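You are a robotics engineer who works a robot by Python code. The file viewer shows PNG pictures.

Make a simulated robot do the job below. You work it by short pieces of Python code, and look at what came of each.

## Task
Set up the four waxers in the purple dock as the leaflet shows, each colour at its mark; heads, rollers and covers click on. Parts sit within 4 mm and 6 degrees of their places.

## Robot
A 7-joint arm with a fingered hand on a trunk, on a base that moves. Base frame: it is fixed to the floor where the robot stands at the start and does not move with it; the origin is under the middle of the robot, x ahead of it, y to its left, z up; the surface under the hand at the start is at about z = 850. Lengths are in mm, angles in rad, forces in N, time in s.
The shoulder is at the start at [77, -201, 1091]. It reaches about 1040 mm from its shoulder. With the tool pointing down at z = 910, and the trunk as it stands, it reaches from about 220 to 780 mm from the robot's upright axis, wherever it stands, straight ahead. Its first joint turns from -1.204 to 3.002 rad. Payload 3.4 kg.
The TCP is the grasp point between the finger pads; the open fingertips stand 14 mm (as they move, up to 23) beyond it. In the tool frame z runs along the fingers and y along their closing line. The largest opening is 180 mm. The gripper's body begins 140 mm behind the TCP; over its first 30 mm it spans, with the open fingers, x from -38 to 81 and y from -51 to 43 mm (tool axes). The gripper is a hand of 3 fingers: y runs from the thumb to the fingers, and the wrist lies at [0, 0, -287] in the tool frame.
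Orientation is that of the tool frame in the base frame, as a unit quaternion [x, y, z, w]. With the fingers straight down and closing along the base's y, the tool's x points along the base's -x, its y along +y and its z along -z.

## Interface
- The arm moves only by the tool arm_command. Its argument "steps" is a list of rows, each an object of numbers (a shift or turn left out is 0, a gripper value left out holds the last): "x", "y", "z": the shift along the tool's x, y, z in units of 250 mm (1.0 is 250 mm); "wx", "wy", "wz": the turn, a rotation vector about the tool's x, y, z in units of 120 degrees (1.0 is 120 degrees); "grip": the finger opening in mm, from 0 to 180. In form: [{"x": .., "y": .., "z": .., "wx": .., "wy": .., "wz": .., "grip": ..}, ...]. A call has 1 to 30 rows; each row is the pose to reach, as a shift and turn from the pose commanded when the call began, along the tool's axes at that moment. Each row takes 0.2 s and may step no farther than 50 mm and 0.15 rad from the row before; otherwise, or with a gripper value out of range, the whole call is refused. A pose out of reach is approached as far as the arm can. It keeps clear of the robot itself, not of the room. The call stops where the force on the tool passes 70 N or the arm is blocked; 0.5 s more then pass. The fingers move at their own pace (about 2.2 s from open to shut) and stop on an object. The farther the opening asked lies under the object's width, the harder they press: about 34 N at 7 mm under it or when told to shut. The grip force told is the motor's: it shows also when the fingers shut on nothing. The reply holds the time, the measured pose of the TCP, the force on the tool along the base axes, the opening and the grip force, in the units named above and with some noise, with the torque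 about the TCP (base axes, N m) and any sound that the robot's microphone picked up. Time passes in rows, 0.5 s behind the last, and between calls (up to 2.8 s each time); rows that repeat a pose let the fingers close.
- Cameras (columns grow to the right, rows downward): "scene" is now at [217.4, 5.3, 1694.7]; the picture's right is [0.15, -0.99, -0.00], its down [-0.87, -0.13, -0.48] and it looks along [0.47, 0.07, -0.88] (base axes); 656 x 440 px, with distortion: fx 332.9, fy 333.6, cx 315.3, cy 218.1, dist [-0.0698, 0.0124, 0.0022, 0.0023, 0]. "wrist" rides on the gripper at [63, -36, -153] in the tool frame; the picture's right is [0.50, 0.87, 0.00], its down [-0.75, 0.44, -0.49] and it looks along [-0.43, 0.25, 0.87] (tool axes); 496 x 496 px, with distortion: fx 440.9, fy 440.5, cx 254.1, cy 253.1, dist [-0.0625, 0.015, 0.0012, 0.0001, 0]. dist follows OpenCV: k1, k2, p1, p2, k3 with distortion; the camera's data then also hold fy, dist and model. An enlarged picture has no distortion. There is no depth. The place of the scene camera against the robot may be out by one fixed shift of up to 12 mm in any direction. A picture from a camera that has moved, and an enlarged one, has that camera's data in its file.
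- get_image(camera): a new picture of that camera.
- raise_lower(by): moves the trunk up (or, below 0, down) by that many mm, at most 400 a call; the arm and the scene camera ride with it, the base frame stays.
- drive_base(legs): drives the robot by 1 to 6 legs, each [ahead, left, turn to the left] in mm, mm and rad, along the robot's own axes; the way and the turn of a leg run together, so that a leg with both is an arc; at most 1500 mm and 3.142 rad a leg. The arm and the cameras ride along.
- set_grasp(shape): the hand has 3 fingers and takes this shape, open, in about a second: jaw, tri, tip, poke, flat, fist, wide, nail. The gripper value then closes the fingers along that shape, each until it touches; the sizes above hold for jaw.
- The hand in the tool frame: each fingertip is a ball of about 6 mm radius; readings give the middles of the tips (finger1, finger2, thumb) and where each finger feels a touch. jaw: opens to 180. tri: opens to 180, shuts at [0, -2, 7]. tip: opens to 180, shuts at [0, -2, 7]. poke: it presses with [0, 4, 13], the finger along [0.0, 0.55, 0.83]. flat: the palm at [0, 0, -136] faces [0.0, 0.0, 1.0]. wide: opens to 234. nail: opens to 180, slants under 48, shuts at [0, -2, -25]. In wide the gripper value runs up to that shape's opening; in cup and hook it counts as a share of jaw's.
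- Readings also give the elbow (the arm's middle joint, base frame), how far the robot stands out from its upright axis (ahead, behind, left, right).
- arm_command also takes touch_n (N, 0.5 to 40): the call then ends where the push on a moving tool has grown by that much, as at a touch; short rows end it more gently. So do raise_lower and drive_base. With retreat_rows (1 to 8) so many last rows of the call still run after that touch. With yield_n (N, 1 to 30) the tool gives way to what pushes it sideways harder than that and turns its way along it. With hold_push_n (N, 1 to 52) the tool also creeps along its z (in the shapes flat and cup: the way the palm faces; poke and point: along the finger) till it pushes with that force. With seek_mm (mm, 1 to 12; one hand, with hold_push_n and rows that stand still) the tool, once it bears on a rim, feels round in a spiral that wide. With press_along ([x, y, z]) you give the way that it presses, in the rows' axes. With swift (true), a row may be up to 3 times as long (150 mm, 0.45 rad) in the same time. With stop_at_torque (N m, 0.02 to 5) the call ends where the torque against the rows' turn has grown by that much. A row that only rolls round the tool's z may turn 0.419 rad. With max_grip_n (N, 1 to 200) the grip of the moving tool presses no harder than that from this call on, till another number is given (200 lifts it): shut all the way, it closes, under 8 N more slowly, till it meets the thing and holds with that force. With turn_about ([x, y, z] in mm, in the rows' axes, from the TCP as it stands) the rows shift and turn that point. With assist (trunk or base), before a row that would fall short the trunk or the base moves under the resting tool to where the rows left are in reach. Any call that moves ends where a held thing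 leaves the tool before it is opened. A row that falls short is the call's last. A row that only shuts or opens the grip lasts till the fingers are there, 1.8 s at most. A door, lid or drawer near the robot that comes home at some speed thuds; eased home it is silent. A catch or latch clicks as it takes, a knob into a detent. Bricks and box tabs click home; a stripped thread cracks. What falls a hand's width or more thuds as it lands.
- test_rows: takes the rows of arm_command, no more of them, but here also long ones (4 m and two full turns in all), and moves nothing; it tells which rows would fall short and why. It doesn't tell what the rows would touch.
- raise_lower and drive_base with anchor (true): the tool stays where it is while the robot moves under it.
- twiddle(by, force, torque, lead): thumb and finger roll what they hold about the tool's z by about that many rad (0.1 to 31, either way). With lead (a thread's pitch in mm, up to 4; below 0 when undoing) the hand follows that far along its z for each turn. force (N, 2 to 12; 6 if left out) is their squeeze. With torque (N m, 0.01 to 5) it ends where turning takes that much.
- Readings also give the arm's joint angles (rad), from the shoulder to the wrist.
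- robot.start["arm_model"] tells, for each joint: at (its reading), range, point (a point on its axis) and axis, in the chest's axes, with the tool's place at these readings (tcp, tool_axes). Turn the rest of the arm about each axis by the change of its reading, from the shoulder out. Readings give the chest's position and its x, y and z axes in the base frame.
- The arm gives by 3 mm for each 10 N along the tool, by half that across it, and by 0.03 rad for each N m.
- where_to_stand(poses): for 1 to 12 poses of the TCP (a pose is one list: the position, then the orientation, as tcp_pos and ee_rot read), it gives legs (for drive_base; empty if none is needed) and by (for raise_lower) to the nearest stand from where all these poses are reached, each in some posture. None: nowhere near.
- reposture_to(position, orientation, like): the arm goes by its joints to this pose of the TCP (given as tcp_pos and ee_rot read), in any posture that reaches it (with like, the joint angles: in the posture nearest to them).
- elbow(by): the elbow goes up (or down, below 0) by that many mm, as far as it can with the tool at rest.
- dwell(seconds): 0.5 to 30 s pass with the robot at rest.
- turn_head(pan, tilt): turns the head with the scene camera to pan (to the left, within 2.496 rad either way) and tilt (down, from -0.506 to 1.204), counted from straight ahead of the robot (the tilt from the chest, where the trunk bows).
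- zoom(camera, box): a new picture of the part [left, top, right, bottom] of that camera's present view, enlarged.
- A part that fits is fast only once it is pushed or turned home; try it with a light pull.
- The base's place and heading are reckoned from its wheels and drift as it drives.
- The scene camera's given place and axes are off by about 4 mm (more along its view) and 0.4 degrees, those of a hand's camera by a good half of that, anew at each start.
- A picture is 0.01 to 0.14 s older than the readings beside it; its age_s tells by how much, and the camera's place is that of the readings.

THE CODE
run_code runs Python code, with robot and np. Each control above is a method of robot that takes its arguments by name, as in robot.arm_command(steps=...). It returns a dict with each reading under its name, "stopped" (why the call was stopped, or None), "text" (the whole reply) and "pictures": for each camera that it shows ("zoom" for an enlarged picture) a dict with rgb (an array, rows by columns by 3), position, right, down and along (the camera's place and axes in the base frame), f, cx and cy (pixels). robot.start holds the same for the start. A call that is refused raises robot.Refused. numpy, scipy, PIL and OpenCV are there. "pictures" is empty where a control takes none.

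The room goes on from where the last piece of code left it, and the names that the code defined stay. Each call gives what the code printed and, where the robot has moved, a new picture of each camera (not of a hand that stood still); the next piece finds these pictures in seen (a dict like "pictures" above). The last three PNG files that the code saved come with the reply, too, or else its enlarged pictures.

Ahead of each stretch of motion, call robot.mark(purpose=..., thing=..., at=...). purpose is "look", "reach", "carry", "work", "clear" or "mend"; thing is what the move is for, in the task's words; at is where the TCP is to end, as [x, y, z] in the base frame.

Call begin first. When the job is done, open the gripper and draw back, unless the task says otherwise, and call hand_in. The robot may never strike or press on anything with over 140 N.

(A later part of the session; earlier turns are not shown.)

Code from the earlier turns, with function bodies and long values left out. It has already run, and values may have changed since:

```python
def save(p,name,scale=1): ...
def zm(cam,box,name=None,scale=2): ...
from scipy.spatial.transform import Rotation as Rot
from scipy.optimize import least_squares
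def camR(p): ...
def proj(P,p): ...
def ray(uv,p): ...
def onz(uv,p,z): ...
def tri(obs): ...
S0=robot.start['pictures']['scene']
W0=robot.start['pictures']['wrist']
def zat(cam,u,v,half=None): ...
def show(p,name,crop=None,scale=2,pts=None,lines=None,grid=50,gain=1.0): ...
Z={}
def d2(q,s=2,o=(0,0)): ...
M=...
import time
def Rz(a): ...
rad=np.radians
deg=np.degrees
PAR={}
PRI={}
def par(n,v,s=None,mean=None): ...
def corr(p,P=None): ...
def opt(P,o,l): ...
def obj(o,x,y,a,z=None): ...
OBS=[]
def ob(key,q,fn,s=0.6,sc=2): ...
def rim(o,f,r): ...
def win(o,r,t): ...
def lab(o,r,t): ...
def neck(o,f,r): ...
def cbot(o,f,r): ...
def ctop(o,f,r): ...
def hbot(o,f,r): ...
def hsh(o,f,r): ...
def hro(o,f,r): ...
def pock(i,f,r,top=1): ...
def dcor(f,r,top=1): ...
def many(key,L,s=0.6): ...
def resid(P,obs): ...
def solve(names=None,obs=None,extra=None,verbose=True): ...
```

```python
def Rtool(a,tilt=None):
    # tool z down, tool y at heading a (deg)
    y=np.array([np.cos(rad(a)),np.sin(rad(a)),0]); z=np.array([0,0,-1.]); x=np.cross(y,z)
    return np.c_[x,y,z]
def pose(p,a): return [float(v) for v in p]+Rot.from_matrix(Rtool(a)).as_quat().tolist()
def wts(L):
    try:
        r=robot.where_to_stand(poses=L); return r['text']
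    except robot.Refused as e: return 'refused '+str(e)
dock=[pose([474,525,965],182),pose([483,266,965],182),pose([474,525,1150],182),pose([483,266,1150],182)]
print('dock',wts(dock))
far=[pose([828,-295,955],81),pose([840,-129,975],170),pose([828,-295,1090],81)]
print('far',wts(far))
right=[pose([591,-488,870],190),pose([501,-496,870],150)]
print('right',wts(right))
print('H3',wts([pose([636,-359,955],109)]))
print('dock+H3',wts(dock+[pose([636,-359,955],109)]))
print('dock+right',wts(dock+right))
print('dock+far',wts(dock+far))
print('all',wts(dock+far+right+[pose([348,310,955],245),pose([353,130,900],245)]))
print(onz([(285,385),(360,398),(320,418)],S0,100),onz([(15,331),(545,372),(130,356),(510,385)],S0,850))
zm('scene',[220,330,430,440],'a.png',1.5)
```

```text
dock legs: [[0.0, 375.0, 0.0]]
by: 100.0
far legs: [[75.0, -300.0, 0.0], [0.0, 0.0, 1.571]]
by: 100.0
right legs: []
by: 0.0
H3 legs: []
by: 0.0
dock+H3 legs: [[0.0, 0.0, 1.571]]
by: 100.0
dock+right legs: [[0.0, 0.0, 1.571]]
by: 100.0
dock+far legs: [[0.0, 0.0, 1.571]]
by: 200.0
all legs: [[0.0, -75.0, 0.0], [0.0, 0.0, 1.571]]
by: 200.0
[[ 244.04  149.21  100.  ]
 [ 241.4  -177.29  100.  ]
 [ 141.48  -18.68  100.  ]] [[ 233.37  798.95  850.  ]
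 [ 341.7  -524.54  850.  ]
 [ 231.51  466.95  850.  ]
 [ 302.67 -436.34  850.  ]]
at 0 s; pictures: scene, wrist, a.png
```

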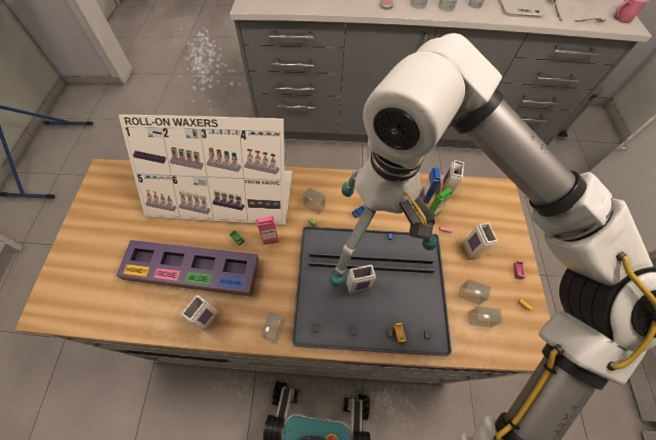

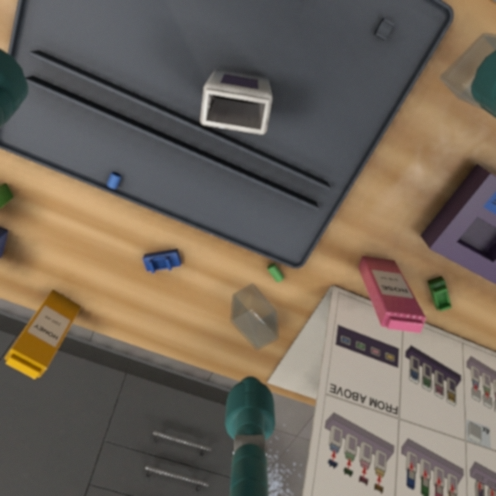

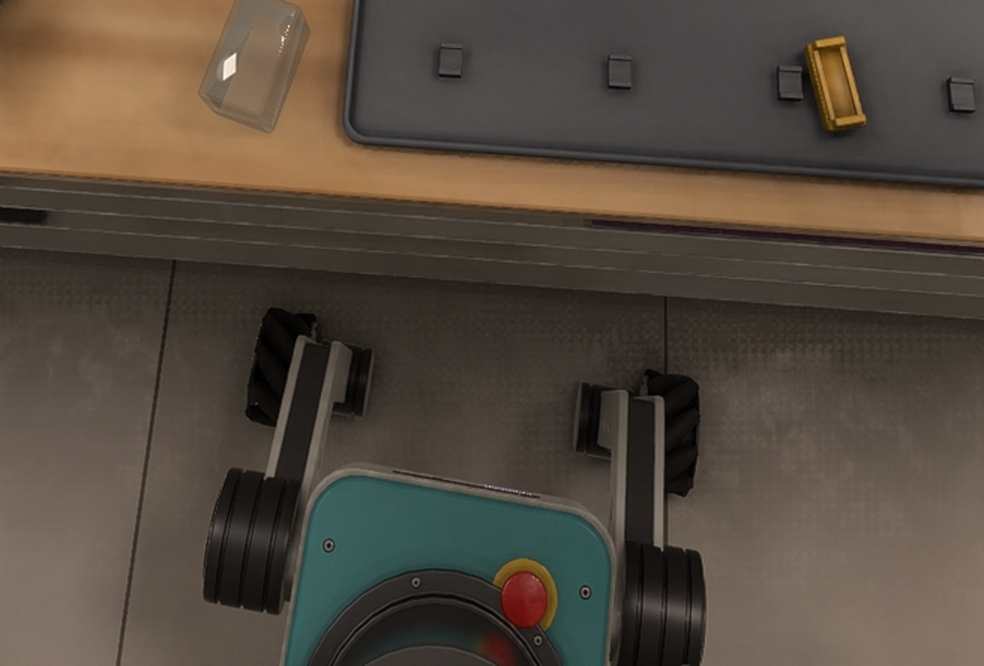

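```python
Z['s_base']=robot.zoom(camera='scene',box=[220,330,430,440])['pictures']['zoom']; Z['s_base'].update(cam='s',stand=0)
c=corr(Z['s_base'])
f=lambda q,z:onz(d2(q,1.5),c,z)[0]
print('floor line',f((174,261),0),f((665,296),0),f((20,250),0),f((960,318),0))
print('top edge',f((20,172),850),f((960,244),850))
for z in (40,60,80): print('wheels',z,f((268,308),z),f((247,410),z),f((697,378),z),f((693,490),z))
for z in (150,250,350): print('hips',z,f((226,472),z),f((704,560),z), f((345,466),z))
AM=robot.start['arm_model']; q0=np.array(AM['at']); JP=np.array(AM['point']); JA=np.array(AM['axis']); JA/=np.linalg.norm(JA,axis=1,keepdims=True); JR=np.array(AM['range'])
T0p=np.array(AM['tcp']); T0R=np.array(AM['tool_axes']).T
def rodr(a,t):
    K=np.array([[0,-a[2],a[1]],[a[2],0,-a[0]],[-a[1],a[0],0]]); return np.eye(3)+np.sin(t)*K+(1-np.cos(t))*K@K
def fk(q,full=False):
    R=np.eye(3); t=np.zeros(3); pts=[]; ax=[]
    for i in range(7):
        pts.append(R@JP[i]+t); ax.append(R@JA[i])
        Ri=rodr(JA[i],q[i]-q0[i]); ti=JP[i]-Ri@JP[i]
        t=R@ti+t; R=R@Ri
    if full: return R@T0p+t,R@T0R,np.array(pts),np.array(ax)
    return R@T0p+t,R@T0R
def ik(p,R,q,it=150,k0=0.02):
    q=np.array(q,float); mid=JR.mean(1); hw=(JR[:,1]-JR[:,0])/2
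    for i in range(it):
        pp,RR,pts,ax=fk(q,True)
        e=np.r_[(p-pp)/300,Rot.from_matrix(R@RR.T).as_rotvec()]
        J=np.r_[np.cross(ax,pp-pts).T/300,ax.T]
        Ji=J.T@np.linalg.inv(J@J.T+1e-3*np.eye(6))
        u=(q-mid)/hw
        dq=Ji@e+(np.eye(7)-Ji@J)@(-k0*5*u**7 if i<it-20 else 0*u)
        dq*=min(1,0.3/max(1e-9,np.abs(dq).max()))
        q=np.clip(q+dq,JR[:,0],JR[:,1])
    return q,np.linalg.norm(e[:3])*300,np.linalg.norm(e[3:])
CH0=np.array(robot.start['chest position']); CR0=np.array(robot.start['chest axes']).T
print(CR0@fk(q0)[0]+CH0)
show(Z['s_base'],'a.png',gain=2.0,scale=1.5,grid=0)
```

```text
floor line [280.49 315.39   0.  ] [ 323.26 -184.38    0.  ] [266.88 474.64   0.  ] [ 347.59 -478.95    0.  ]
top edge [277.61 252.47 850.  ] [ 316.1  -235.06  850.  ]
wheels 40 [251.68 206.4   40.  ] [162.68 208.24  40.  ] [ 254.14 -216.19   40.  ] [ 161.29 -219.11   40.  ]
wheels 60 [251.25 204.03  60.  ] [163.32 205.84  60.  ] [ 253.68 -213.47   60.  ] [ 161.95 -216.35   60.  ]
wheels 80 [250.82 201.65  80.  ] [163.97 203.44  80.  ] [ 253.22 -210.75   80.  ] [ 162.6 -213.6   80. ]
hips 150 [116.86 203.21 150.  ] [ 115.08 -217.03  150.  ] [137.02 100.4  150.  ]
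hips 250 [123.26 190.7  250.  ] [ 121.59 -202.42  250.  ] [142.12  94.52 250.  ]
hips 350 [129.65 178.18 350.  ] [ 128.1  -187.81  350.  ] [147.21  88.63 350.  ]
[ 472.57  -38.46 1177.86]
at 0 s; pictures: a.png
```

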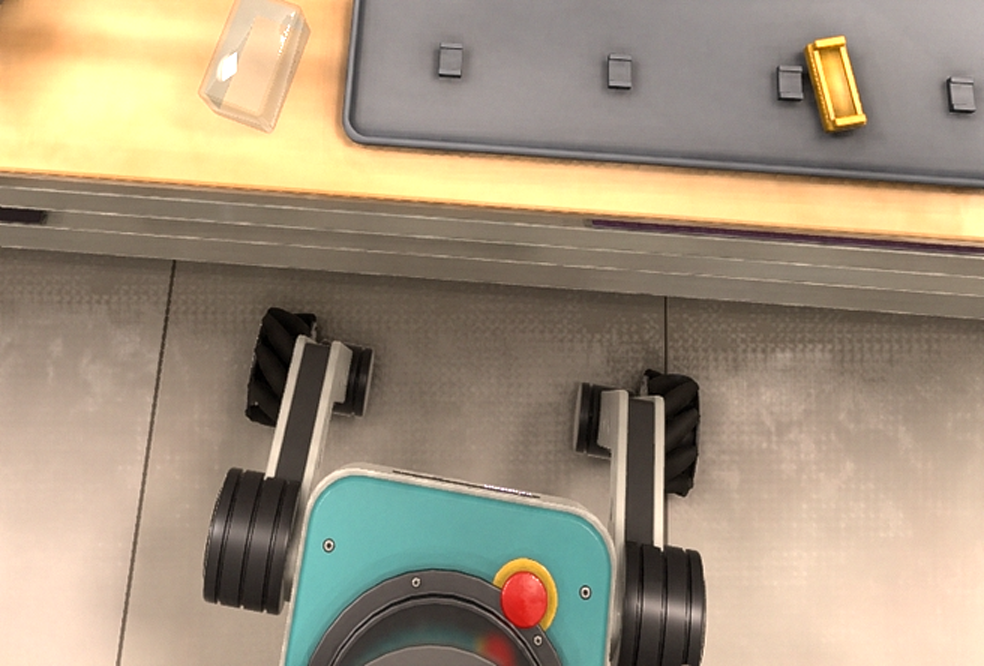

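```python
keys={'d0lo':([474,525,960],182),'d0hi':([474,525,1130],182),'d3lo':([483,266,960],182),'d3hi':([483,266,1130],182),
'H1':([348,310,955],245),'H2':([486,-56,960],200),'H3':([636,-359,955],109),'H4':([828,-295,955],81),'H4hi':([828,-295,1100],81),'Cy':([840,-129,975],170),'Cyhi':([840,-129,1130],170),'Cb':([791,-231,975],92),'Cg':([730,-251,975],222),'Cp':([584,196,975],200),
'hp':([591,-488,868],95),'hy':([387,-173,875],100),'ry':([501,-496,868],140),'c2':([353,131,905],250),'c4':([449,-375,905],170),'hg':([577,283,868],130),'c1':([718,87,905],150)}
def evalstand(bx,by,th,h,pitch=0.196):
    Q=Rz(rad(th)); CR=Q@Rot.from_rotvec([0,pitch,0]).as_matrix(); CP=Q@(CH0+[0,0,h])+[bx,by,0]
    out={}
    for k,(p,a) in keys.items():
        pc=CR.T@(np.array(p,float)-CP); Rc=CR.T@Rtool(a)
        best=None
        for s in ([2.0,0.8,-1.4,1.3,-1.0,1.6,1.0],[1.0,1.5,-0.7,1.0,-1.0,1.6,0.0]):
            q,e,er=ik(pc,Rc,s,80)
            m=np.minimum(q-JR[:,0],JR[:,1]-q).min()
            sc=(e<2 and er<0.02,m)
            if best is None or sc>best[0]: best=(sc,q,e)
        out[k]=best
    return out
for st in [(30,-60,95,200),(30,-60,95,280),(20,-60,85,200),(-15,-20,70,200),(20,100,5,100)]:
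    o=evalstand(*st); print(st,' '.join('%s:%s%.2f'%(k,'' if v[0][0] else 'X%d/'%v[2],v[0][1]) for k,v in o.items()))
o=evalstand(30,-60,95,200)
for k,v in o.items(): print(k,v[1])
```

```text
(30, -60, 95, 200) d0lo:0.54 d0hi:0.22 d3lo:0.37 d3hi:0.36 H1:0.23 H2:X64/0.00 H3:X429/0.00 H4:0.04 H4hi:0.02 Cy:0.19 Cyhi:0.05 Cb:0.12 Cg:0.01 Cp:0.31 hp:X319/0.00 hy:0.19 ry:X369/0.00 c2:X62/0.00 c4:X596/0.00 hg:0.59 c1:0.32
(30, -60, 95, 280) d0lo:0.71 d0hi:0.36 d3lo:0.42 d3hi:0.36 H1:0.29 H2:0.15 H3:X287/0.00 H4:0.05 H4hi:0.04 Cy:0.25 Cyhi:0.12 Cb:0.10 Cg:0.00 Cp:0.39 hp:X338/0.00 hy:0.30 ry:X321/0.00 c2:X4/0.00 c4:X196/0.00 hg:0.57 c1:0.50
(20, -60, 85, 200) d0lo:0.55 d0hi:0.31 d3lo:0.43 d3hi:0.42 H1:0.32 H2:X33/0.00 H3:0.00 H4:0.17 H4hi:0.19 Cy:0.34 Cyhi:0.23 Cb:0.28 Cg:0.04 Cp:0.55 hp:X247/0.00 hy:0.11 ry:X330/0.00 c2:X31/0.00 c4:X544/0.00 hg:0.56 c1:0.44
(-15, -20, 70, 200) d0lo:0.56 d0hi:0.36 d3lo:0.53 d3hi:0.51 H1:0.40 H2:0.09 H3:0.18 H4:0.58 H4hi:0.39 Cy:0.56 Cyhi:0.42 Cb:0.41 Cg:0.25 Cp:0.65 hp:0.08 hy:0.10 ry:X14/0.00 c2:0.01 c4:X23/0.00 hg:0.64 c1:0.76
(20, 100, 5, 100) d0lo:X115/0.00 d0hi:X150/0.00 d3lo:0.56 d3hi:0.41 H1:0.38 H2:0.43 H3:0.37 H4:X4/0.00 H4hi:X138/0.00 Cy:0.33 Cyhi:X113/0.00 Cb:0.39 Cg:0.38 Cp:0.50 hp:0.53 hy:0.17 ry:0.69 c2:0.29 c4:0.64 hg:0.49 c1:0.52
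d0lo [ 1.72  1.34 -1.64  1.45 -1.56  1.46  1.74]
d0hi [ 2.15  1.3  -1.75  1.4  -1.5   1.79  1.73]
d3lo [ 1.55  2.01 -1.56  2.15 -1.59  1.36  1.77]
d3hi [ 1.32  2.08 -0.96  2.1  -1.27  1.65  1.72]
H1 [ 0.22  1.84 -0.35  2.28 -1.56  1.15  1.18]
H2 [ 0.62  2.57 -2.27  2.45 -0.65  0.16 -0.25]
H3 [ 2.43  2.57 -0.69  1.83 -2.14  2.01  1.06]
H4 [ 1.5   2.52 -2.24  0.8  -0.8   1.2   1.43]
H4hi [ 1.18  2.54 -2.23  0.81 -0.51  1.34  1.34]
Cy [ 1.11  2.38 -2.17  1.16 -0.53  0.99  0.11]
Cyhi [ 0.93  2.51 -1.95  1.1  -0.51  1.26  0.09]
Cb [ 0.99  2.44 -2.45  1.29 -0.16  0.86  1.09]
Cg [ 0.94  2.56 -2.47  1.5  -0.17  0.74 -1.24]
Cp [ 1.55  2.26 -1.59  2.01 -1.52  1.35  1.05]
hp [ 2.62  2.57 -0.34  1.45 -2.86  2.01  0.49]
hy [-0.25  1.69 -2.21  2.33 -1.3  -1.14  2.32]
ry [ 2.69  2.57 -0.14  1.72 -2.86  2.01 -0.46]
c2 [ 1.29  2.11 -1.71  2.51 -1.96  1.1   1.04]
c4 [ 2.39  2.57 -0.07  1.61 -1.22  2.01  0.23]
hg [ 1.47  1.93 -1.76  1.82 -1.58  1.1   2.42]
c1 [ 0.53  2.24 -1.8   1.76 -0.36  0.48  0.79]
at 0 s; pictures: none, as the robot has not moved
```

```python
import itertools
def bxfor(by,th,m=25):
    tr=rad(th-4.7); ext=max(256*np.cos(tr)+225*np.sin(tr),240*np.sin(tr))
    return 303-(ext+m+by*0.082)/0.9966
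sub={k:keys[k] for k in ['d0lo','d0hi','H2','H3','H4','H4hi','Cyhi','hp','hy','ry','c2','c4']}
allkeys=keys; keys=sub
t=time.time()
for th,by,h in itertools.product((45,55,65),(-60,-10,40),(200,280)):
    bx=bxfor(by,th); o=evalstand(bx,by,th,h)
    print(int(bx),by,th,h,' '.join('%s:%s%.2f'%(k,'' if v[0][0] else 'X%d/'%v[2],v[0][1]) for k,v in o.items()))
    if time.time()-t>100: break
keys=allkeys
```

```text
-59 -60 45 200 d0lo:X79/0.00 d0hi:X63/0.00 H2:0.40 H3:0.59 H4:0.55 H4hi:0.25 Cyhi:0.25 hp:0.53 hy:0.15 ry:0.40 c2:0.41 c4:0.26
-59 -60 45 280 d0lo:X125/0.00 d0hi:X72/0.00 H2:0.46 H3:0.66 H4:0.48 H4hi:0.41 Cyhi:0.37 hp:0.70 hy:0.22 ry:0.59 c2:0.49 c4:0.46
-63 -10 45 200 d0lo:0.48 d0hi:0.33 H2:0.39 H3:0.56 H4:0.42 H4hi:0.40 Cyhi:0.24 hp:0.57 hy:0.19 ry:0.42 c2:0.30 c4:0.25
-63 -10 45 280 d0lo:0.44 d0hi:0.43 H2:0.44 H3:0.63 H4:0.29 H4hi:0.41 Cyhi:0.37 hp:0.74 hy:0.31 ry:0.48 c2:0.39 c4:0.45
-67 40 45 200 d0lo:0.56 d0hi:0.37 H2:0.39 H3:0.55 H4:0.03 H4hi:0.29 Cyhi:0.23 hp:0.63 hy:0.25 ry:0.45 c2:0.21 c4:0.25
-67 40 45 280 d0lo:0.64 d0hi:0.46 H2:0.45 H3:0.61 H4:X37/0.00 H4hi:0.28 Cyhi:0.36 hp:0.71 hy:0.37 ry:0.37 c2:0.31 c4:0.44
-54 -60 55 200 d0lo:0.51 d0hi:0.32 H2:0.33 H3:0.35 H4:0.72 H4hi:0.56 Cyhi:0.17 hp:0.48 hy:0.12 ry:0.29 c2:0.30 c4:0.15
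-54 -60 55 280 d0lo:0.42 d0hi:0.42 H2:0.39 H3:0.48 H4:0.57 H4hi:0.64 Cyhi:0.33 hp:0.48 hy:0.24 ry:0.18 c2:0.38 c4:0.36
-59 -10 55 200 d0lo:0.55 d0hi:0.36 H2:0.33 H3:0.35 H4:0.56 H4hi:0.53 Cyhi:0.15 hp:0.41 hy:0.18 ry:0.28 c2:0.20 c4:0.14
-59 -10 55 280 d0lo:0.64 d0hi:0.45 H2:0.39 H3:0.50 H4:0.40 H4hi:0.60 Cyhi:0.33 hp:0.42 hy:0.30 ry:0.10 c2:0.29 c4:0.32
-63 40 55 200 d0lo:0.57 d0hi:0.38 H2:0.35 H3:0.38 H4:0.31 H4hi:0.29 Cyhi:0.15 hp:0.25 hy:0.18 ry:0.23 c2:0.12 c4:0.13
-63 40 55 280 d0lo:0.66 d0hi:0.47 H2:0.41 H3:0.53 H4:X28/0.00 H4hi:0.34 Cyhi:0.32 hp:0.54 hy:0.34 ry:0.13 c2:0.22 c4:0.26
-40 -60 65 200 d0lo:0.55 d0hi:0.35 H2:0.26 H3:0.24 H4:0.63 H4hi:0.46 Cyhi:0.49 hp:0.15 hy:0.11 ry:0.11 c2:0.18 c4:0.03
-40 -60 65 280 d0lo:0.65 d0hi:0.44 H2:0.32 H3:0.40 H4:0.78 H4hi:0.54 Cyhi:0.65 hp:0.07 hy:0.23 ry:0.06 c2:0.27 c4:0.15
-44 -10 65 200 d0lo:0.56 d0hi:0.36 H2:0.23 H3:0.26 H4:0.69 H4hi:0.53 Cyhi:0.52 hp:0.11 hy:0.16 ry:0.06 c2:0.09 c4:0.03
-44 -10 65 280 d0lo:0.66 d0hi:0.45 H2:0.33 H3:0.41 H4:0.67 H4hi:0.60 Cyhi:0.64 hp:0.15 hy:0.24 ry:0.02 c2:0.19 c4:0.09
-48 40 65 200 d0lo:0.56 d0hi:0.36 H2:0.10 H3:0.28 H4:0.54 H4hi:0.35 Cyhi:0.51 hp:0.16 hy:0.18 ry:0.01 c2:0.02 c4:0.03
-48 40 65 280 d0lo:0.67 d0hi:0.45 H2:0.30 H3:0.26 H4:0.41 H4hi:0.49 Cyhi:0.64 hp:0.14 hy:0.27 ry:X8/0.00 c2:0.13 c4:0.06
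at 0 s; pictures: none, as the robot has not moved
```

```python
STAND=0; LAST=robot.start; TIPS=[]; LOG=[]
def Wc():
    if STAND==0: return np.eye(3),np.zeros(3)
    return Rz(rad(PAR['b%d_a'%STAND])),np.array([PAR['b%d_x'%STAND],PAR['b%d_y'%STAND],0])
def tcp(r=None):
    r=LAST if r is None else r
    Q,t=Wc(); return Q@np.array(r['tcp_pos'])+t, Q@Rot.from_quat(r['ee_rot']).as_matrix()
def yaw(R): return deg(np.arctan2(R[1,1],R[0,1]))%360
def rep(r,full=False):
    global LAST
    LAST=r; LOG.append({k:v for k,v in r.items() if k!='pictures'})
    p,R=tcp(r)
    TIPS.append((r['shape'],r['grip_width'],np.array(r['fingertips']),r['gripper_force']))
    if full: print(r['text']); return r
    extra={k:v for k,v in r.items() if k not in robot.start and k!='pictures'}
    print('t',r['time_s'],'p',p,'yaw %.2f'%yaw(R),'lean',deg(R[:2,2]),'F',r['force'],'T',r['ft_torque'],'grip',r['grip_width'],r['gripper_force'],'stop',r['stopped'],extra if extra else '')
    print('   tips',r['fingertips'],'q',np.array(r['joint angles']))
    return r
def mark(purpose,thing,at):
    Q,t=Wc(); robot.mark(purpose=purpose,thing=thing,at=[float(v) for v in Q.T@(np.array(at,float)-t)])
mark('reach','waxer body (heater) on the tray',[486,-56,965])
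r=rep(robot.raise_lower(by=230,anchor=True),True)
```

```text
time_s: 3.9
tcp_pos: [476.9, -42.0, 1174.6]
ee_rot: [0.0, 1.0, 0.0, -0.001]
force: [0.1, 0.0, 0.9]
ft_torque: [-0.04, 0.0, 0.0]
grip_width: 179.9
gripper_force: 0.0
shape: jaw
fingertips: [[83.0, 48.2, 7.3], [-82.6, 48.4, 7.4], [0.0, -95.6, 6.9]]
joint angles: [1.908, 0.541, -1.655, 1.663, -1.283, 1.634, 2.69]
elbow: [349.8, -368.2, 1433.3]
trunk travel left (down, up): [-430.0, 112.0]
robot x, y, heading: [0.2, 0.1, -0.002]
stands out: [586.0, 256.0, 239.0, 448.0]
chest position: [6.8, -4.0, 1323.0]
chest axes: [[0.9999, 0.0, -0.0109], [0.0, 1.0, 0.0033], [0.0109, -0.0033, 0.9999]]
head pan, tilt: [0.148, 1.068]
at 4 s; pictures: scene, wrist
```

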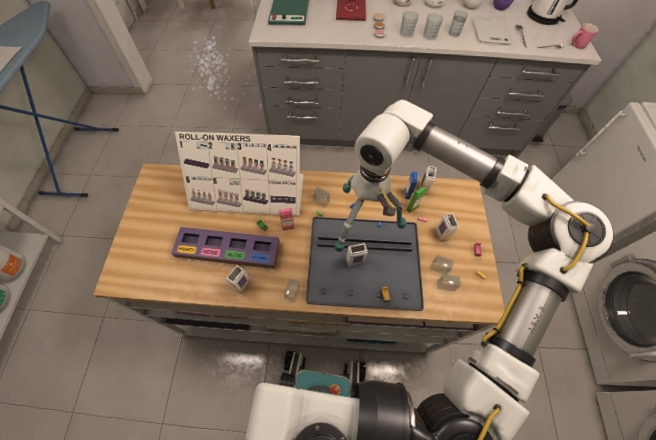

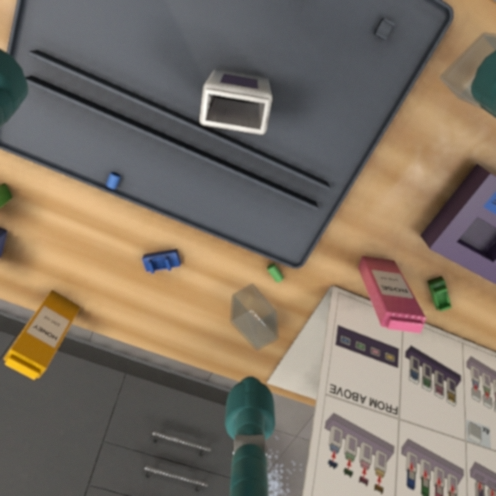

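```python
def zoomat(key,cam,X,half=None,grp=None):
    base=seen[cam] if cam in seen else robot.get_image(camera=cam)['pictures'][cam]
    base=dict(base); base.update(cam=cam[0],stand=STAND)
    u,v=proj(X,corr(base))[0]
    z=zat(cam,u,v,half); z.update(cam=cam[0],stand=STAND,grp=grp); z['tcp']=(np.array(LAST['tcp_pos']),np.array(LAST['ee_rot'])); Z[key]=z; return z
for k,X in dict(dockL=(470,470,884),dockR=(480,290,884),H2=(486,-56,920),far=(790,-220,930),H3=(636,-359,900),H1=(348,310,900),rose=(584,196,920)).items(): zoomat('s1_'+k,'scene',X)
print({k:v for k,v in seen['scene'].items() if k!='rgb'})
CH0=np.array(LAST['chest position'])
keys=sub; t=time.time()
for th,by,h in itertools.product((52,60,68),(-70,-30,10),(0,)):
    bx=bxfor(by,th); o=evalstand(bx,by,th,h,0.011)
    print(int(bx),by,th,h,' '.join('%s:%s%.2f'%(k,'' if v[0][0] else 'X%d/'%v[2],v[0][1]) for k,v in o.items()))
keys=allkeys
show(Z['s1_far'],'a.png')
```

```text
{'position': array([  53.8,    4.3, 1929.3]), 'right': array([ 0.15, -0.99, -0.  ]), 'down': array([-0.87, -0.13, -0.48]), 'along': array([ 0.47,  0.07, -0.88]), 'f': 332.9, 'cx': 315.3, 'cy': 218.1, 'fy': 333.6, 'dist': array([-0.07,  0.01,  0.  ,  0.  ,  0.  ]), 'model': 'radial', 'age_s': 0.022}
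-56 -70 52 0 d0lo:X126/0.00 d0hi:X141/0.00 H2:0.51 H3:0.56 H4:0.39 H4hi:0.43 Cyhi:0.30 hp:0.58 hy:0.25 ry:0.44 c2:0.55 c4:0.33
-59 -30 52 0 d0lo:X44/0.00 d0hi:X51/0.00 H2:0.49 H3:0.53 H4:0.22 H4hi:0.35 Cyhi:0.28 hp:0.61 hy:0.26 ry:0.44 c2:0.46 c4:0.31
-63 10 52 0 d0lo:0.40 d0hi:0.35 H2:0.48 H3:0.51 H4:X33/0.00 H4hi:0.16 Cyhi:0.22 hp:0.59 hy:0.29 ry:0.38 c2:0.38 c4:0.29
-48 -70 60 0 d0lo:X32/0.00 d0hi:X53/0.00 H2:0.42 H3:0.38 H4:0.62 H4hi:0.61 Cyhi:0.25 hp:0.46 hy:0.19 ry:0.30 c2:0.45 c4:0.23
-51 -30 60 0 d0lo:0.39 d0hi:0.35 H2:0.41 H3:0.39 H4:0.50 H4hi:0.56 Cyhi:0.24 hp:0.34 hy:0.22 ry:0.24 c2:0.36 c4:0.20
-54 10 60 0 d0lo:0.59 d0hi:0.38 H2:0.40 H3:0.40 H4:0.27 H4hi:0.40 Cyhi:0.23 hp:0.19 hy:0.26 ry:0.21 c2:0.29 c4:0.17
-33 -70 68 0 d0lo:0.40 d0hi:0.35 H2:0.33 H3:0.29 H4:0.69 H4hi:0.49 Cyhi:0.47 hp:0.15 hy:0.14 ry:0.12 c2:0.34 c4:0.11
-36 -30 68 0 d0lo:0.59 d0hi:0.38 H2:0.32 H3:0.29 H4:0.72 H4hi:0.53 Cyhi:0.51 hp:0.09 hy:0.18 ry:0.08 c2:0.26 c4:0.07
-40 10 68 0 d0lo:0.60 d0hi:0.39 H2:0.29 H3:0.30 H4:0.66 H4hi:0.59 Cyhi:0.52 hp:0.17 hy:0.19 ry:0.03 c2:0.19 c4:0.05
at 4 s; pictures: a.png
```

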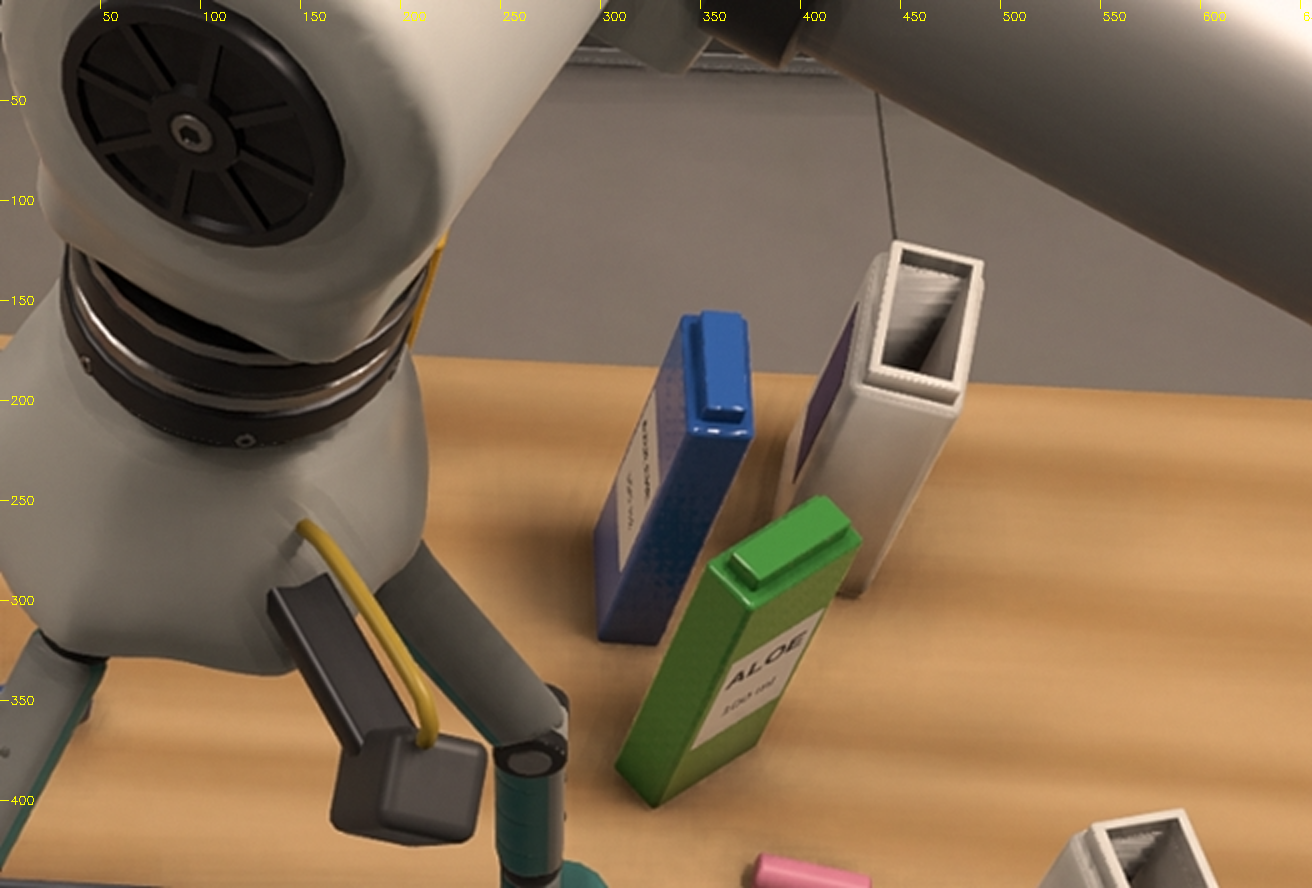

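```python
def leg(dw,th0,dth):
    d=Rz(-th0)[:2,:2]@np.array(dw,float)
    V=np.array([[np.sin(dth),-(1-np.cos(dth))],[1-np.cos(dth),np.sin(dth)]])/dth
    v=np.linalg.solve(V,d); return [float(v[0]),float(v[1]),float(dth)]
legs=[leg((-55,-11),0,0.30),leg((0.5,-1),0.30,0.747)]
print(legs)
mark('reach','waxer body (heater) on the tray',[486,-56,965])
r=rep(robot.drive_base(legs=legs,anchor=True),True)
if r['stopped'] is None:
    r=rep(robot.turn_head(pan=-0.98,tilt=1.07),True)
```

```text
[[-56.23687992111709, -2.6673759842234097, 0.3], [-0.23840839358815127, -1.1193505885044592, 0.747]]
time_s: 13.0
tcp_pos: [479.5, -38.6, 1173.3]
ee_rot: [-0.002, 1.0, 0.002, -0.002]
force: [0.1, -0.5, 0.2]
ft_torque: [0.0, -0.01, 0.0]
grip_width: 179.9
gripper_force: 0.1
shape: jaw
fingertips: [[83.0, 48.2, 7.3], [-82.6, 48.4, 7.4], [0.0, -95.6, 6.9]]
joint angles: [1.906, 1.876, -1.417, 2.091, -1.417, 2.023, 2.862]
elbow: [420.3, -350.9, 1306.2]
trunk travel left (down, up): [-434.0, 109.0]
robot x, y, heading: [-49.6, -9.2, 1.053]
stands out: [333.0, 288.0, 262.0, 649.0]
chest position: [-44.3, -11.5, 1327.6]
chest axes: [[0.4955, 0.8686, -0.0075], [-0.8685, 0.4956, 0.0062], [0.0091, 0.0035, 1.0]]
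head pan, tilt: [0.148, 1.068]
time_s: 14.8
tcp_pos: [479.9, -38.9, 1173.2]
ee_rot: [-0.002, 1.0, 0.002, -0.002]
force: [0.5, 0.0, 0.1]
ft_torque: [0.01, -0.01, -0.05]
grip_width: 179.9
gripper_force: 0.1
shape: jaw
fingertips: [[83.0, 48.2, 7.3], [-82.6, 48.4, 7.4], [0.0, -95.6, 6.9]]
joint angles: [1.906, 1.876, -1.415, 2.089, -1.417, 2.023, 2.861]
elbow: [418.3, -350.9, 1304.7]
trunk travel left (down, up): [-434.0, 109.0]
robot x, y, heading: [-49.6, -9.3, 1.053]
stands out: [333.0, 288.0, 262.0, 649.0]
chest position: [-44.2, -11.5, 1327.6]
chest axes: [[0.4957, 0.8684, -0.0076], [-0.8684, 0.4958, 0.0062], [0.0092, 0.0035, 1.0]]
head pan, tilt: [-0.979, 1.07]
at 15 s; pictures: scene, wrist
```

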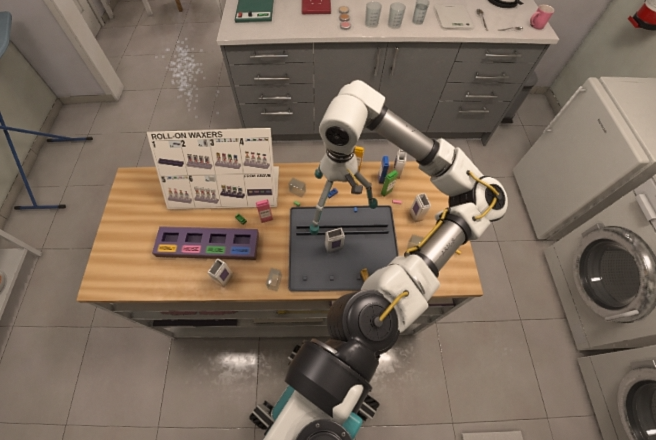

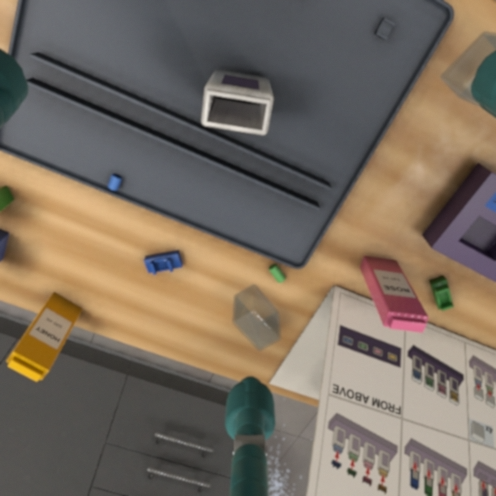

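```python
for k in Z: Z[k]['stand']=1
par('b1_x',0,8);par('b1_y',0,8);par('b1_a',0,0.8)
for a in 'xyz': par('St'+a,0,8); par('Sr'+a,PAR['sr'+a],0.4,0)
CAMTAG={'scene':'S','wrist':'w'}
def newgrp(g,st=0.4,sr=0.08):
    for a in 'xyz': par('g%s_t%s'%(g,a),0,st); par('g%s_r%s'%(g,a),0,sr)
def cur(cam):
    b=dict(robot.get_image(camera=cam)['pictures'][cam]); b.update(cam=CAMTAG[cam],stand=0); return b
def zoomat(key,cam,X,half=None,grp=None,base=None):
    base=cur(cam) if base is None else base
    u,v=proj(X,corr(base))[0]
    z=zat(cam,u,v,half); z.update(cam=CAMTAG[cam],stand=0,grp=grp); z['tcp']=tcp(); Z[key]=z; return z
from scipy.ndimage import map_coordinates,gaussian_filter
def edge(key,fa,fb,cen,pol=0,search=5,sig=0.5,t0=0.15,t1=0.85,N=14,minfrac=0.5):
    p=Z[key]; c=corr(p)
    if 'sm' not in p: p['sm']=gaussian_filter(np.asarray(p['rgb']).astype(float),(0.8,0.8,0))
    im=p['sm']; A,B=fa(PAR),fb(PAR)
    ts=np.linspace(t0,t1,N); uv=proj(A+ts[:,None]*(B-A),c)
    d=uv[-1]-uv[0]
    if np.linalg.norm(d)<6: return []
    d/=np.linalg.norm(d); n=np.array([-d[1],d[0]])
    if n@(uv.mean(0)-proj(cen(PAR),c)[0])<0: n=-n
    s=np.arange(-search-1,search+1.01,0.25); res=[]
    for t,u in zip(ts,uv):
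        if not(3<u[0]<im.shape[1]-4 and 3<u[1]<im.shape[0]-4): continue
        pr=0
        for w in (-1,0,1):
            q=u+w*d+s[:,None]*n
            pr=pr+np.stack([map_coordinates(im[:,:,ch],[q[:,1],q[:,0]],order=1,mode='nearest') for ch in range(3)],1)/3
        g=(pr[4:]-pr[:-4]); ss=s[2:-2]
        m=np.linalg.norm(g,axis=1) if pol==0 else np.maximum(pol*g.mean(1),0)
        i=np.argmax(m)
        if i<2 or i>len(m)-3 or m[i]<1.5: continue
        lo=i
        while lo>0 and m[lo-1]>0.6*m[i]: lo-=1
        hi=i
        while hi<len(m)-1 and m[hi+1]>0.6*m[i]: hi+=1
        w=m[lo:hi+1]-0.6*m[i]; res.append((t,(ss[lo:hi+1]*w).sum()/w.sum()))
    if len(res)<max(4,N*0.3): return []
    res=np.array(res); best=None
    for i in range(len(res)):
        for j in range(i+2,len(res)):
            k=(res[j,1]-res[i,1])/(res[j,0]-res[i,0]); e=np.abs(res[:,1]-res[i,1]-k*(res[:,0]-res[i,0]))<0.6
            if abs(k)<search*1.2 and (best is None or e.sum()>best.sum()): best=e
    if best is None or best.sum()<max(4,minfrac*len(res)): return []
    r=res[best]; k=np.polyfit(r[:,0],r[:,1],1); out=[]
    for t in (r[0,0],r[-1,0]):
        u=proj(A+t*(B-A),c)[0]+np.polyval(k,t)*n
        out.append((key,u,(lambda P,t=t:fa(P)*(1-t)+fb(P)*t),sig,n))
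    return out
def quad(key,F,pol=0,sides=(0,1,2,3),**kw):
    cen=lambda P:sum(f(P) for f in F)/4; out=[]
    for i in sides: out+=edge(key,F[i],F[(i+1)%4],cen,pol,**kw)
    return out
CO=[(1,-1),(1,1),(-1,1),(-1,-1)]   # sides: 0 front, 1 right, 2 back, 3 left
Qrim=lambda o:[rim(o,*c) for c in CO]
Qpock=lambda i:[pock(i,*c) for c in CO]
Qneck=lambda o:[neck(o,*c) for c in CO]
Qwin=lambda o:[win(o,-1,0),win(o,1,0),win(o,1,1),win(o,-1,1)]
Qlab=lambda o:[lab(o,-1,0),lab(o,1,0),lab(o,1,1),lab(o,-1,1)]
def resid(P,obs):
    by={}
    for i,o in enumerate(obs): by.setdefault(o[0],[]).append(i)
    out=np.zeros((len(obs),2))
    for k,ii in by.items():
        uv=proj(np.array([obs[i][2](P) for i in ii]),corr(Z[k],P))
        for j,i in enumerate(ii):
            o=obs[i]; e=(uv[j]-o[1])/o[3]
            out[i]=e if len(o)==4 else (e@o[4],0)
    return out
def over(key,quads,name,obs=None,scale=2,crop=None,gain=1.0):
    c=corr(Z[key]); L=[]
    for F in quads:
        uv=proj([f(PAR) for f in F],c); L+=[(uv[i],uv[(i+1)%len(F)]) for i in range(len(F))]
    return show(Z[key],name,crop=crop,scale=scale,lines=L,pts=[o[1] for o in (obs or []) if o[0]==key],gain=gain)
bs=cur('scene'); bw=cur('wrist')
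for k,X in dict(dockL=(470,470,884),dockR=(480,290,884),H2=(486,-56,920),far=(790,-220,930),H3=(636,-359,900),H1=(348,310,900),rose=(584,196,920)).items(): zoomat('S2_'+k,'scene',X,base=bs)
for k,X in dict(dock=(490,230,884),H2=(486,-56,930),rose=(584,196,920),honey=(839,-129,920)).items(): zoomat('w2_'+k,'wrist',X,50,base=bw)
over('S2_dockR',[Qpock(i) for i in range(4)],'a.png'); over('w2_H2',[Qrim('H2'),Qwin('H2')],'b.png',scale=1.5); over('S2_far',[Qrim('H4'),Qneck('Cb'),Qneck('Cg')],'c.png')
```

```text
at 15 s; pictures: a.png, b.png, c.png
```

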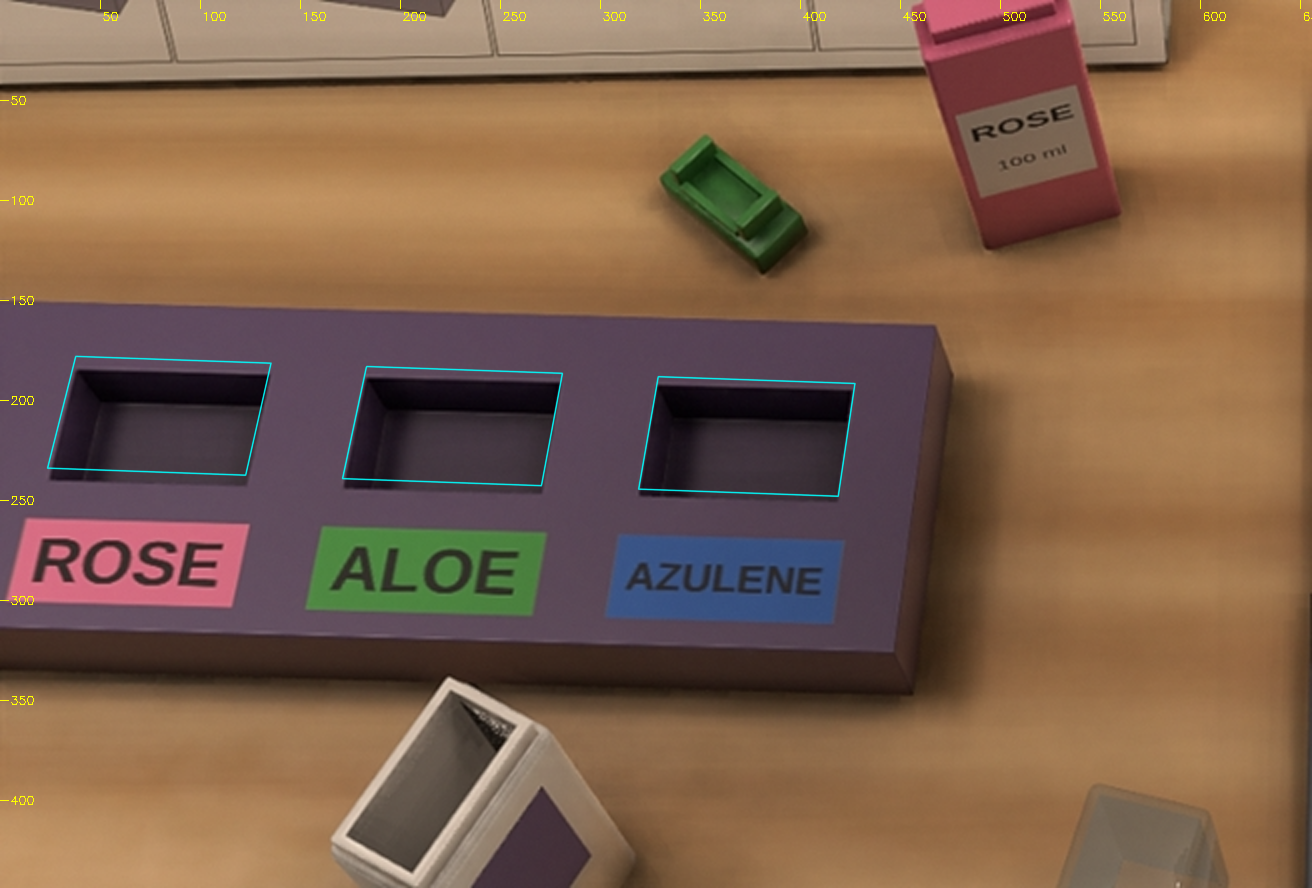

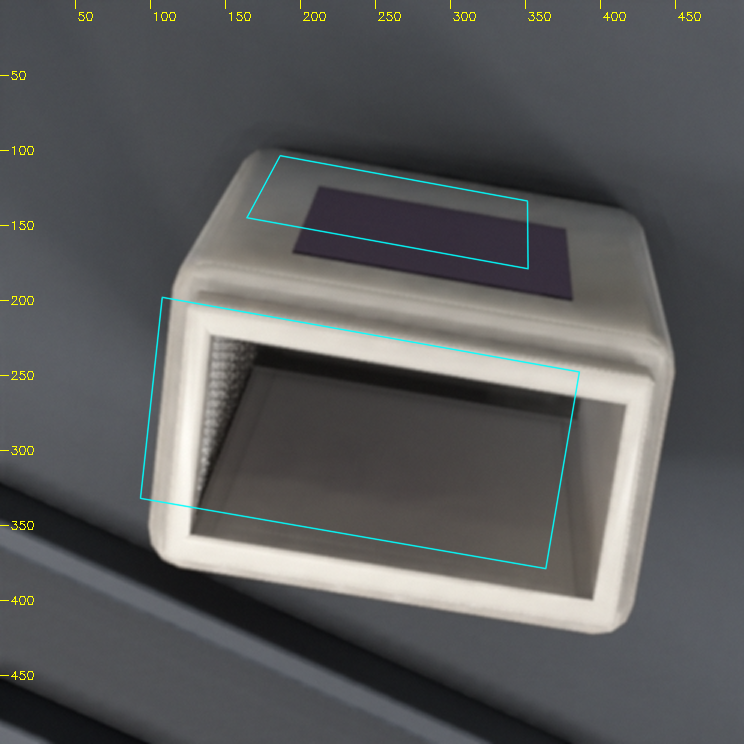

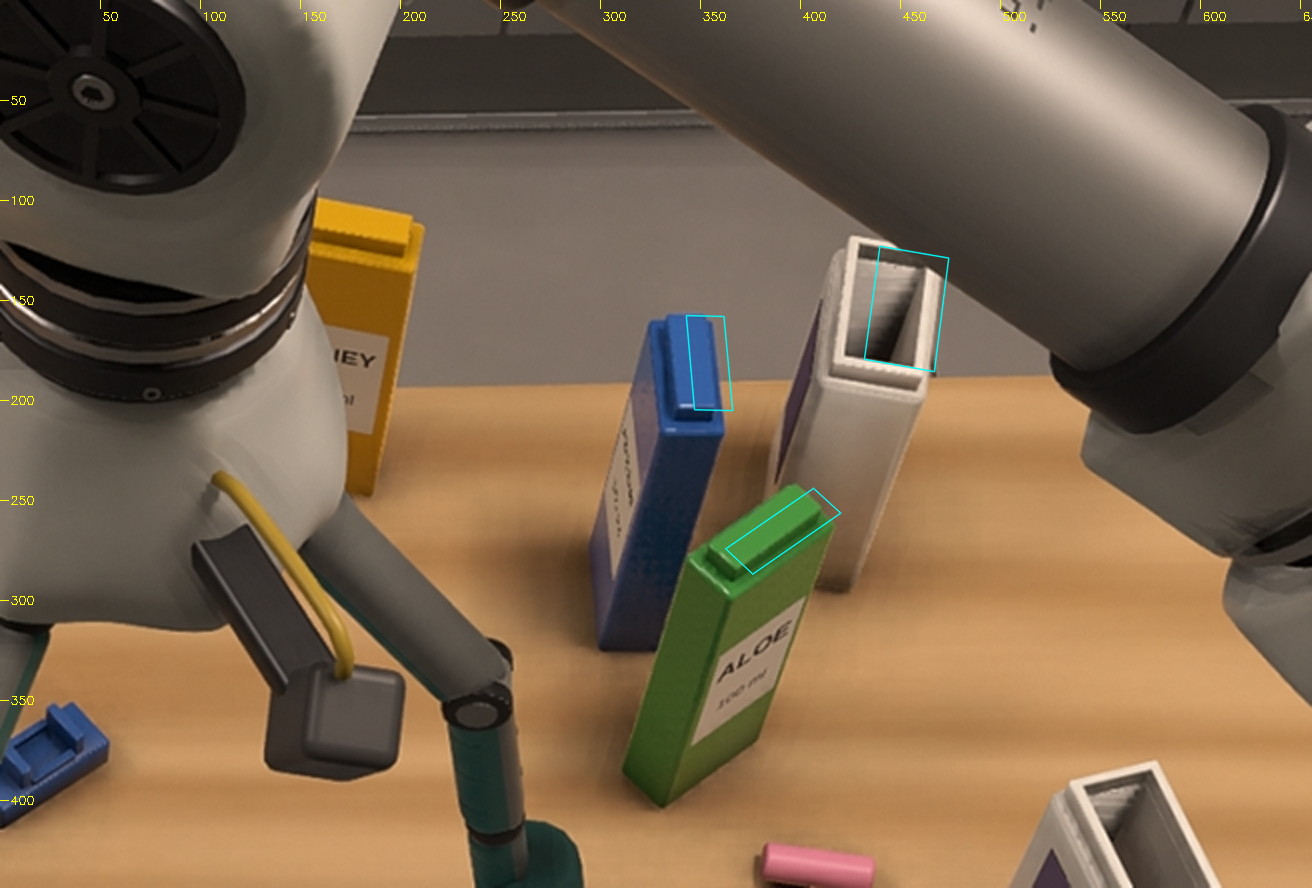

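```python
np.set_printoptions(precision=4)
for k in Z:
    if k[:2] in('S2','w2'): print(k,Z[k]['position'],Z[k]['along'],Z[k]['right'])
np.set_printoptions(precision=2)
many('S2_dockR',[((935,326),dcor(-1,1)),((894,651),dcor(1,1)),((913,694),dcor(1,1,0)),((656,385),pock(3,-1,-1)),((854,390),pock(3,-1,1)),((640,496),pock(3,1,-1)),((76,370),pock(1,-1,-1)),((50,479),pock(1,1,-1))],1.5)
many('S2_far',[((858,246),rim('H4',1,-1)),((843,356),rim('H4',1,1)),((914,367),rim('H4',-1,1)),((668,315),neck('Cb',1,-1)),((712,407),neck('Cb',-1,1)),((794,484),neck('Cg',-1,1)),((663,806),cbot('Cg',1,-1)),((600,650),cbot('Cb',1,1))],2)
for q,fn in [((211,335),rim('H2',1,1)),((626,405),rim('H2',1,-1)),((594,601),rim('H2',-1,-1)),((190,535),rim('H2',-1,1)),((319,186),win('H2',1,0)),((566,229),win('H2',-1,0))]: ob('w2_H2',q,fn,1.5,1.5)
solve(['b1_x','b1_y','b1_a']+['S%s%s'%(t,a) for t in 'tr' for a in 'xyz']+[n for n in PAR if n[-2:] in('_x','_y','_a') and n[0] in 'DHC'],verbose=False)
def auto(key,what,**kw):
    o=[]
    for w in what:
        if w[0]=='p': o+=quad(key,Qpock(int(w[1])),1,**kw)
        elif w[0]=='H': o+=quad(key,Qrim(w),1,**kw)+(quad(key,Qwin(w),1,**kw) if facing(key,w) else [])
        elif w[0]=='C' and facing(key,w): o+=quad(key,Qlab(w),0,**kw)
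    return o
def facing(key,o):
    c=corr(Z[key]); v=c['position']-opt(PAR,o,[0,0,60]); return (v/np.linalg.norm(v))@Rz(rad(PAR[o+'_a']))[:,0]>0.18
SETS={'S2_dockL':['p0','p1','p2'],'S2_dockR':['p1','p2','p3','H1'],'S2_H2':['H2'],'S2_far':['H4','Cg'],'S2_H3':['H3'],'S2_H1':['H1'],'S2_rose':['Cp'],
'w2_dock':['p3'],'w2_H2':['H2'],'w2_rose':['Cp'],'w2_honey':['Cy'],
's1_dockL':['p0','p1','p2'],'s1_dockR':['p1','p2','p3'],'s1_H2':['H2'],'s1_far':['H4','Cg'],'s1_H3':['H3'],'s1_H1':['H1'],'s1_rose':['Cp'],
's_dockL':['p0','p1','p2'],'s_dockR':['p2','p3'],'s_H2':['H2'],'w_H2':['H2'],'w_dock':['p3'],'s_H1':['H1'],'s_H3':['H3'],'s_far':['H4'],'w_rose':['Cp'],'s_rose':['Cp'],'w_honey':['Cy']}
for k in SETS:
    if k[:2]=='s1': Z[k]['grp']='s1'
newgrp('s1',1.5,0.15)
EOBS={}
for it in range(2):
    for k,w in SETS.items(): EOBS[k]=auto(k,w,search=6 if it==0 else 3)
    print({k:len(v) for k,v in EOBS.items()})
    allobs=lambda:[(o[0],o[1],o[2],max(o[3],1.0)) for o in OBS]+sum(EOBS.values(),[])
    solve(obs=allobs(),verbose=it==1)
```

```text
S2_dockL [  17.5  -31.6 1933.7] [ 0.4739  0.0374 -0.8798] [ 0.0731 -0.9973 -0.003 ]
S2_dockR [  17.5  -31.6 1933.7] [ 0.4739  0.0374 -0.8798] [ 0.0731 -0.9973 -0.003 ]
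S2_H2 [  17.5  -31.6 1933.7] [ 0.4739  0.0374 -0.8798] [ 0.0731 -0.9973 -0.003 ]
S2_far [  17.5  -31.6 1933.7] [ 0.4739  0.0374 -0.8798] [ 0.0731 -0.9973 -0.003 ]
S2_H3 [  17.5  -31.6 1933.7] [ 0.4739  0.0374 -0.8798] [ 0.0731 -0.9973 -0.003 ]
S2_H1 [  17.5  -31.6 1933.7] [ 0.4739  0.0374 -0.8798] [ 0.0731 -0.9973 -0.003 ]
S2_rose [  17.5  -31.6 1933.7] [ 0.4739  0.0374 -0.8798] [ 0.0731 -0.9973 -0.003 ]
w2_dock [ 416.4  -75.3 1327.4] [ 0.4219  0.2506 -0.8713] [-0.5035  0.864   0.0047]
w2_H2 [ 416.4  -75.3 1327.4] [ 0.4219  0.2506 -0.8713] [-0.5035  0.864   0.0047]
w2_rose [ 416.4  -75.3 1327.4] [ 0.4219  0.2506 -0.8713] [-0.5035  0.864   0.0047]
w2_honey [ 416.4  -75.3 1327.4] [ 0.4219  0.2506 -0.8713] [-0.5035  0.864   0.0047]
{'S2_dockL': 24, 'S2_dockR': 36, 'S2_H2': 16, 'S2_far': 16, 'S2_H3': 16, 'S2_H1': 16, 'S2_rose': 8, 'w2_dock': 6, 'w2_H2': 8, 'w2_rose': 8, 'w2_honey': 8, 's1_dockL': 24, 's1_dockR': 24, 's1_H2': 16, 's1_far': 16, 's1_H3': 16, 's1_H1': 16, 's1_rose': 6, 's_dockL': 24, 's_dockR': 16, 's_H2': 16, 'w_H2': 16, 'w_dock': 6, 's_H1': 16, 's_H3': 16, 's_far': 16, 'w_rose': 8, 's_rose': 8, 'w_honey': 8}
{'S2_dockL': 24, 'S2_dockR': 36, 'S2_H2': 16, 'S2_far': 16, 'S2_H3': 16, 'S2_H1': 16, 'S2_rose': 8, 'w2_dock': 6, 'w2_H2': 8, 'w2_rose': 8, 'w2_honey': 8, 's1_dockL': 24, 's1_dockR': 24, 's1_H2': 16, 's1_far': 16, 's1_H3': 16, 's1_H1': 16, 's1_rose': 8, 's_dockL': 24, 's_dockR': 16, 's_H2': 16, 'w_H2': 16, 'w_dock': 6, 's_H1': 16, 's_H3': 16, 's_far': 16, 'w_rose': 8, 's_rose': 8, 'w_honey': 8}
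rms 0.51 bad [(60, 's_far', [-2.1, 3.6]), (153, 'w_dock', [-3.5, 1.1])]
stx=-3.77(2.32) srx=0.09(0.06) sty=0.15(2.17) sry=-0.18(0.09) stz=-2.14(2.71) srz=0.02(0.16) wtx=-1.23(2.17) wrx=0.01(0.05) wty=-0.40(2.02) wry=-0.06(0.10) wtz=1.49(1.95) wrz=0.04(0.16) zt=852.20(2.36) hW=55.59(0.44) hT=34.11(0.19) hH=102.46(1.37) hWr=50.89(0.59) hTr=27.58(0.61) hHt=110.04(0.73) hWi=45.34(0.19) hTi=21.29(0.10) hww=32.03(0.14) hz0=33.28(0.62) hz1=89.21(0.69) cW=43.12(0.29) cT=19.83(0.25) cH=116.25(0.57) cWn=35.47(0.25) cTn=11.33(0.25) cHt=123.47(0.57) clw=36.21(0.16) cz0=33.76(0.30) cz1=83.95(0.42) dL=359.29(1.46) dD=103.34(0.47) dH=34.54(0.33) dWp=57.91(0.24) dTp=36.13(0.15) dP=86.08(0.35) dO=-11.73(0.13) dB=11.87(0.51) D_x=463.32(2.60) D_y=399.61(2.86) D_a=182.48(0.18) H1_x=346.17(2.43) H1_y=313.70(2.64) H1_a=245.95(0.23) H2_x=487.29(2.18) H2_y=-50.18(2.19) H2_a=200.93(0.19) H2_z=4.60(0.55) H3_x=639.42(2.55) H3_y=-349.90(2.58) H3_a=109.36(0.25) H4_x=829.84(2.92) H4_y=-284.88(2.72) H4_a=81.71(0.26) Cp_x=582.20(2.43) Cp_y=202.43(2.50) Cp_a=200.89(0.22) Cy_x=840.33(2.85) Cy_y=-119.05(2.62) Cy_a=170.13(0.31) Cb_x=792.95(2.76) Cb_y=-221.63(2.60) Cb_a=92.93(0.64) Cg_x=732.83(2.63) Cg_y=-242.49(2.54) Cg_a=221.60(0.38) b1_x=-0.01(0.04) b1_y=1.01(0.11) b1_a=0.62(0.01) Stx=-3.94(2.59) Srx=0.04(0.07) Sty=0.33(2.34) Sry=-0.23(0.10) Stz=-2.89(3.68) Srz=-0.04(0.16) gs1_tx=0.12(0.92) gs1_rx=0.01(0.03) gs1_ty=0.05(0.74) gs1_ry=0.03(0.04) gs1_tz=0.30(1.02) gs1_rz=0.02(0.01)
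at 15 s; pictures: none, as the robot has not moved
```

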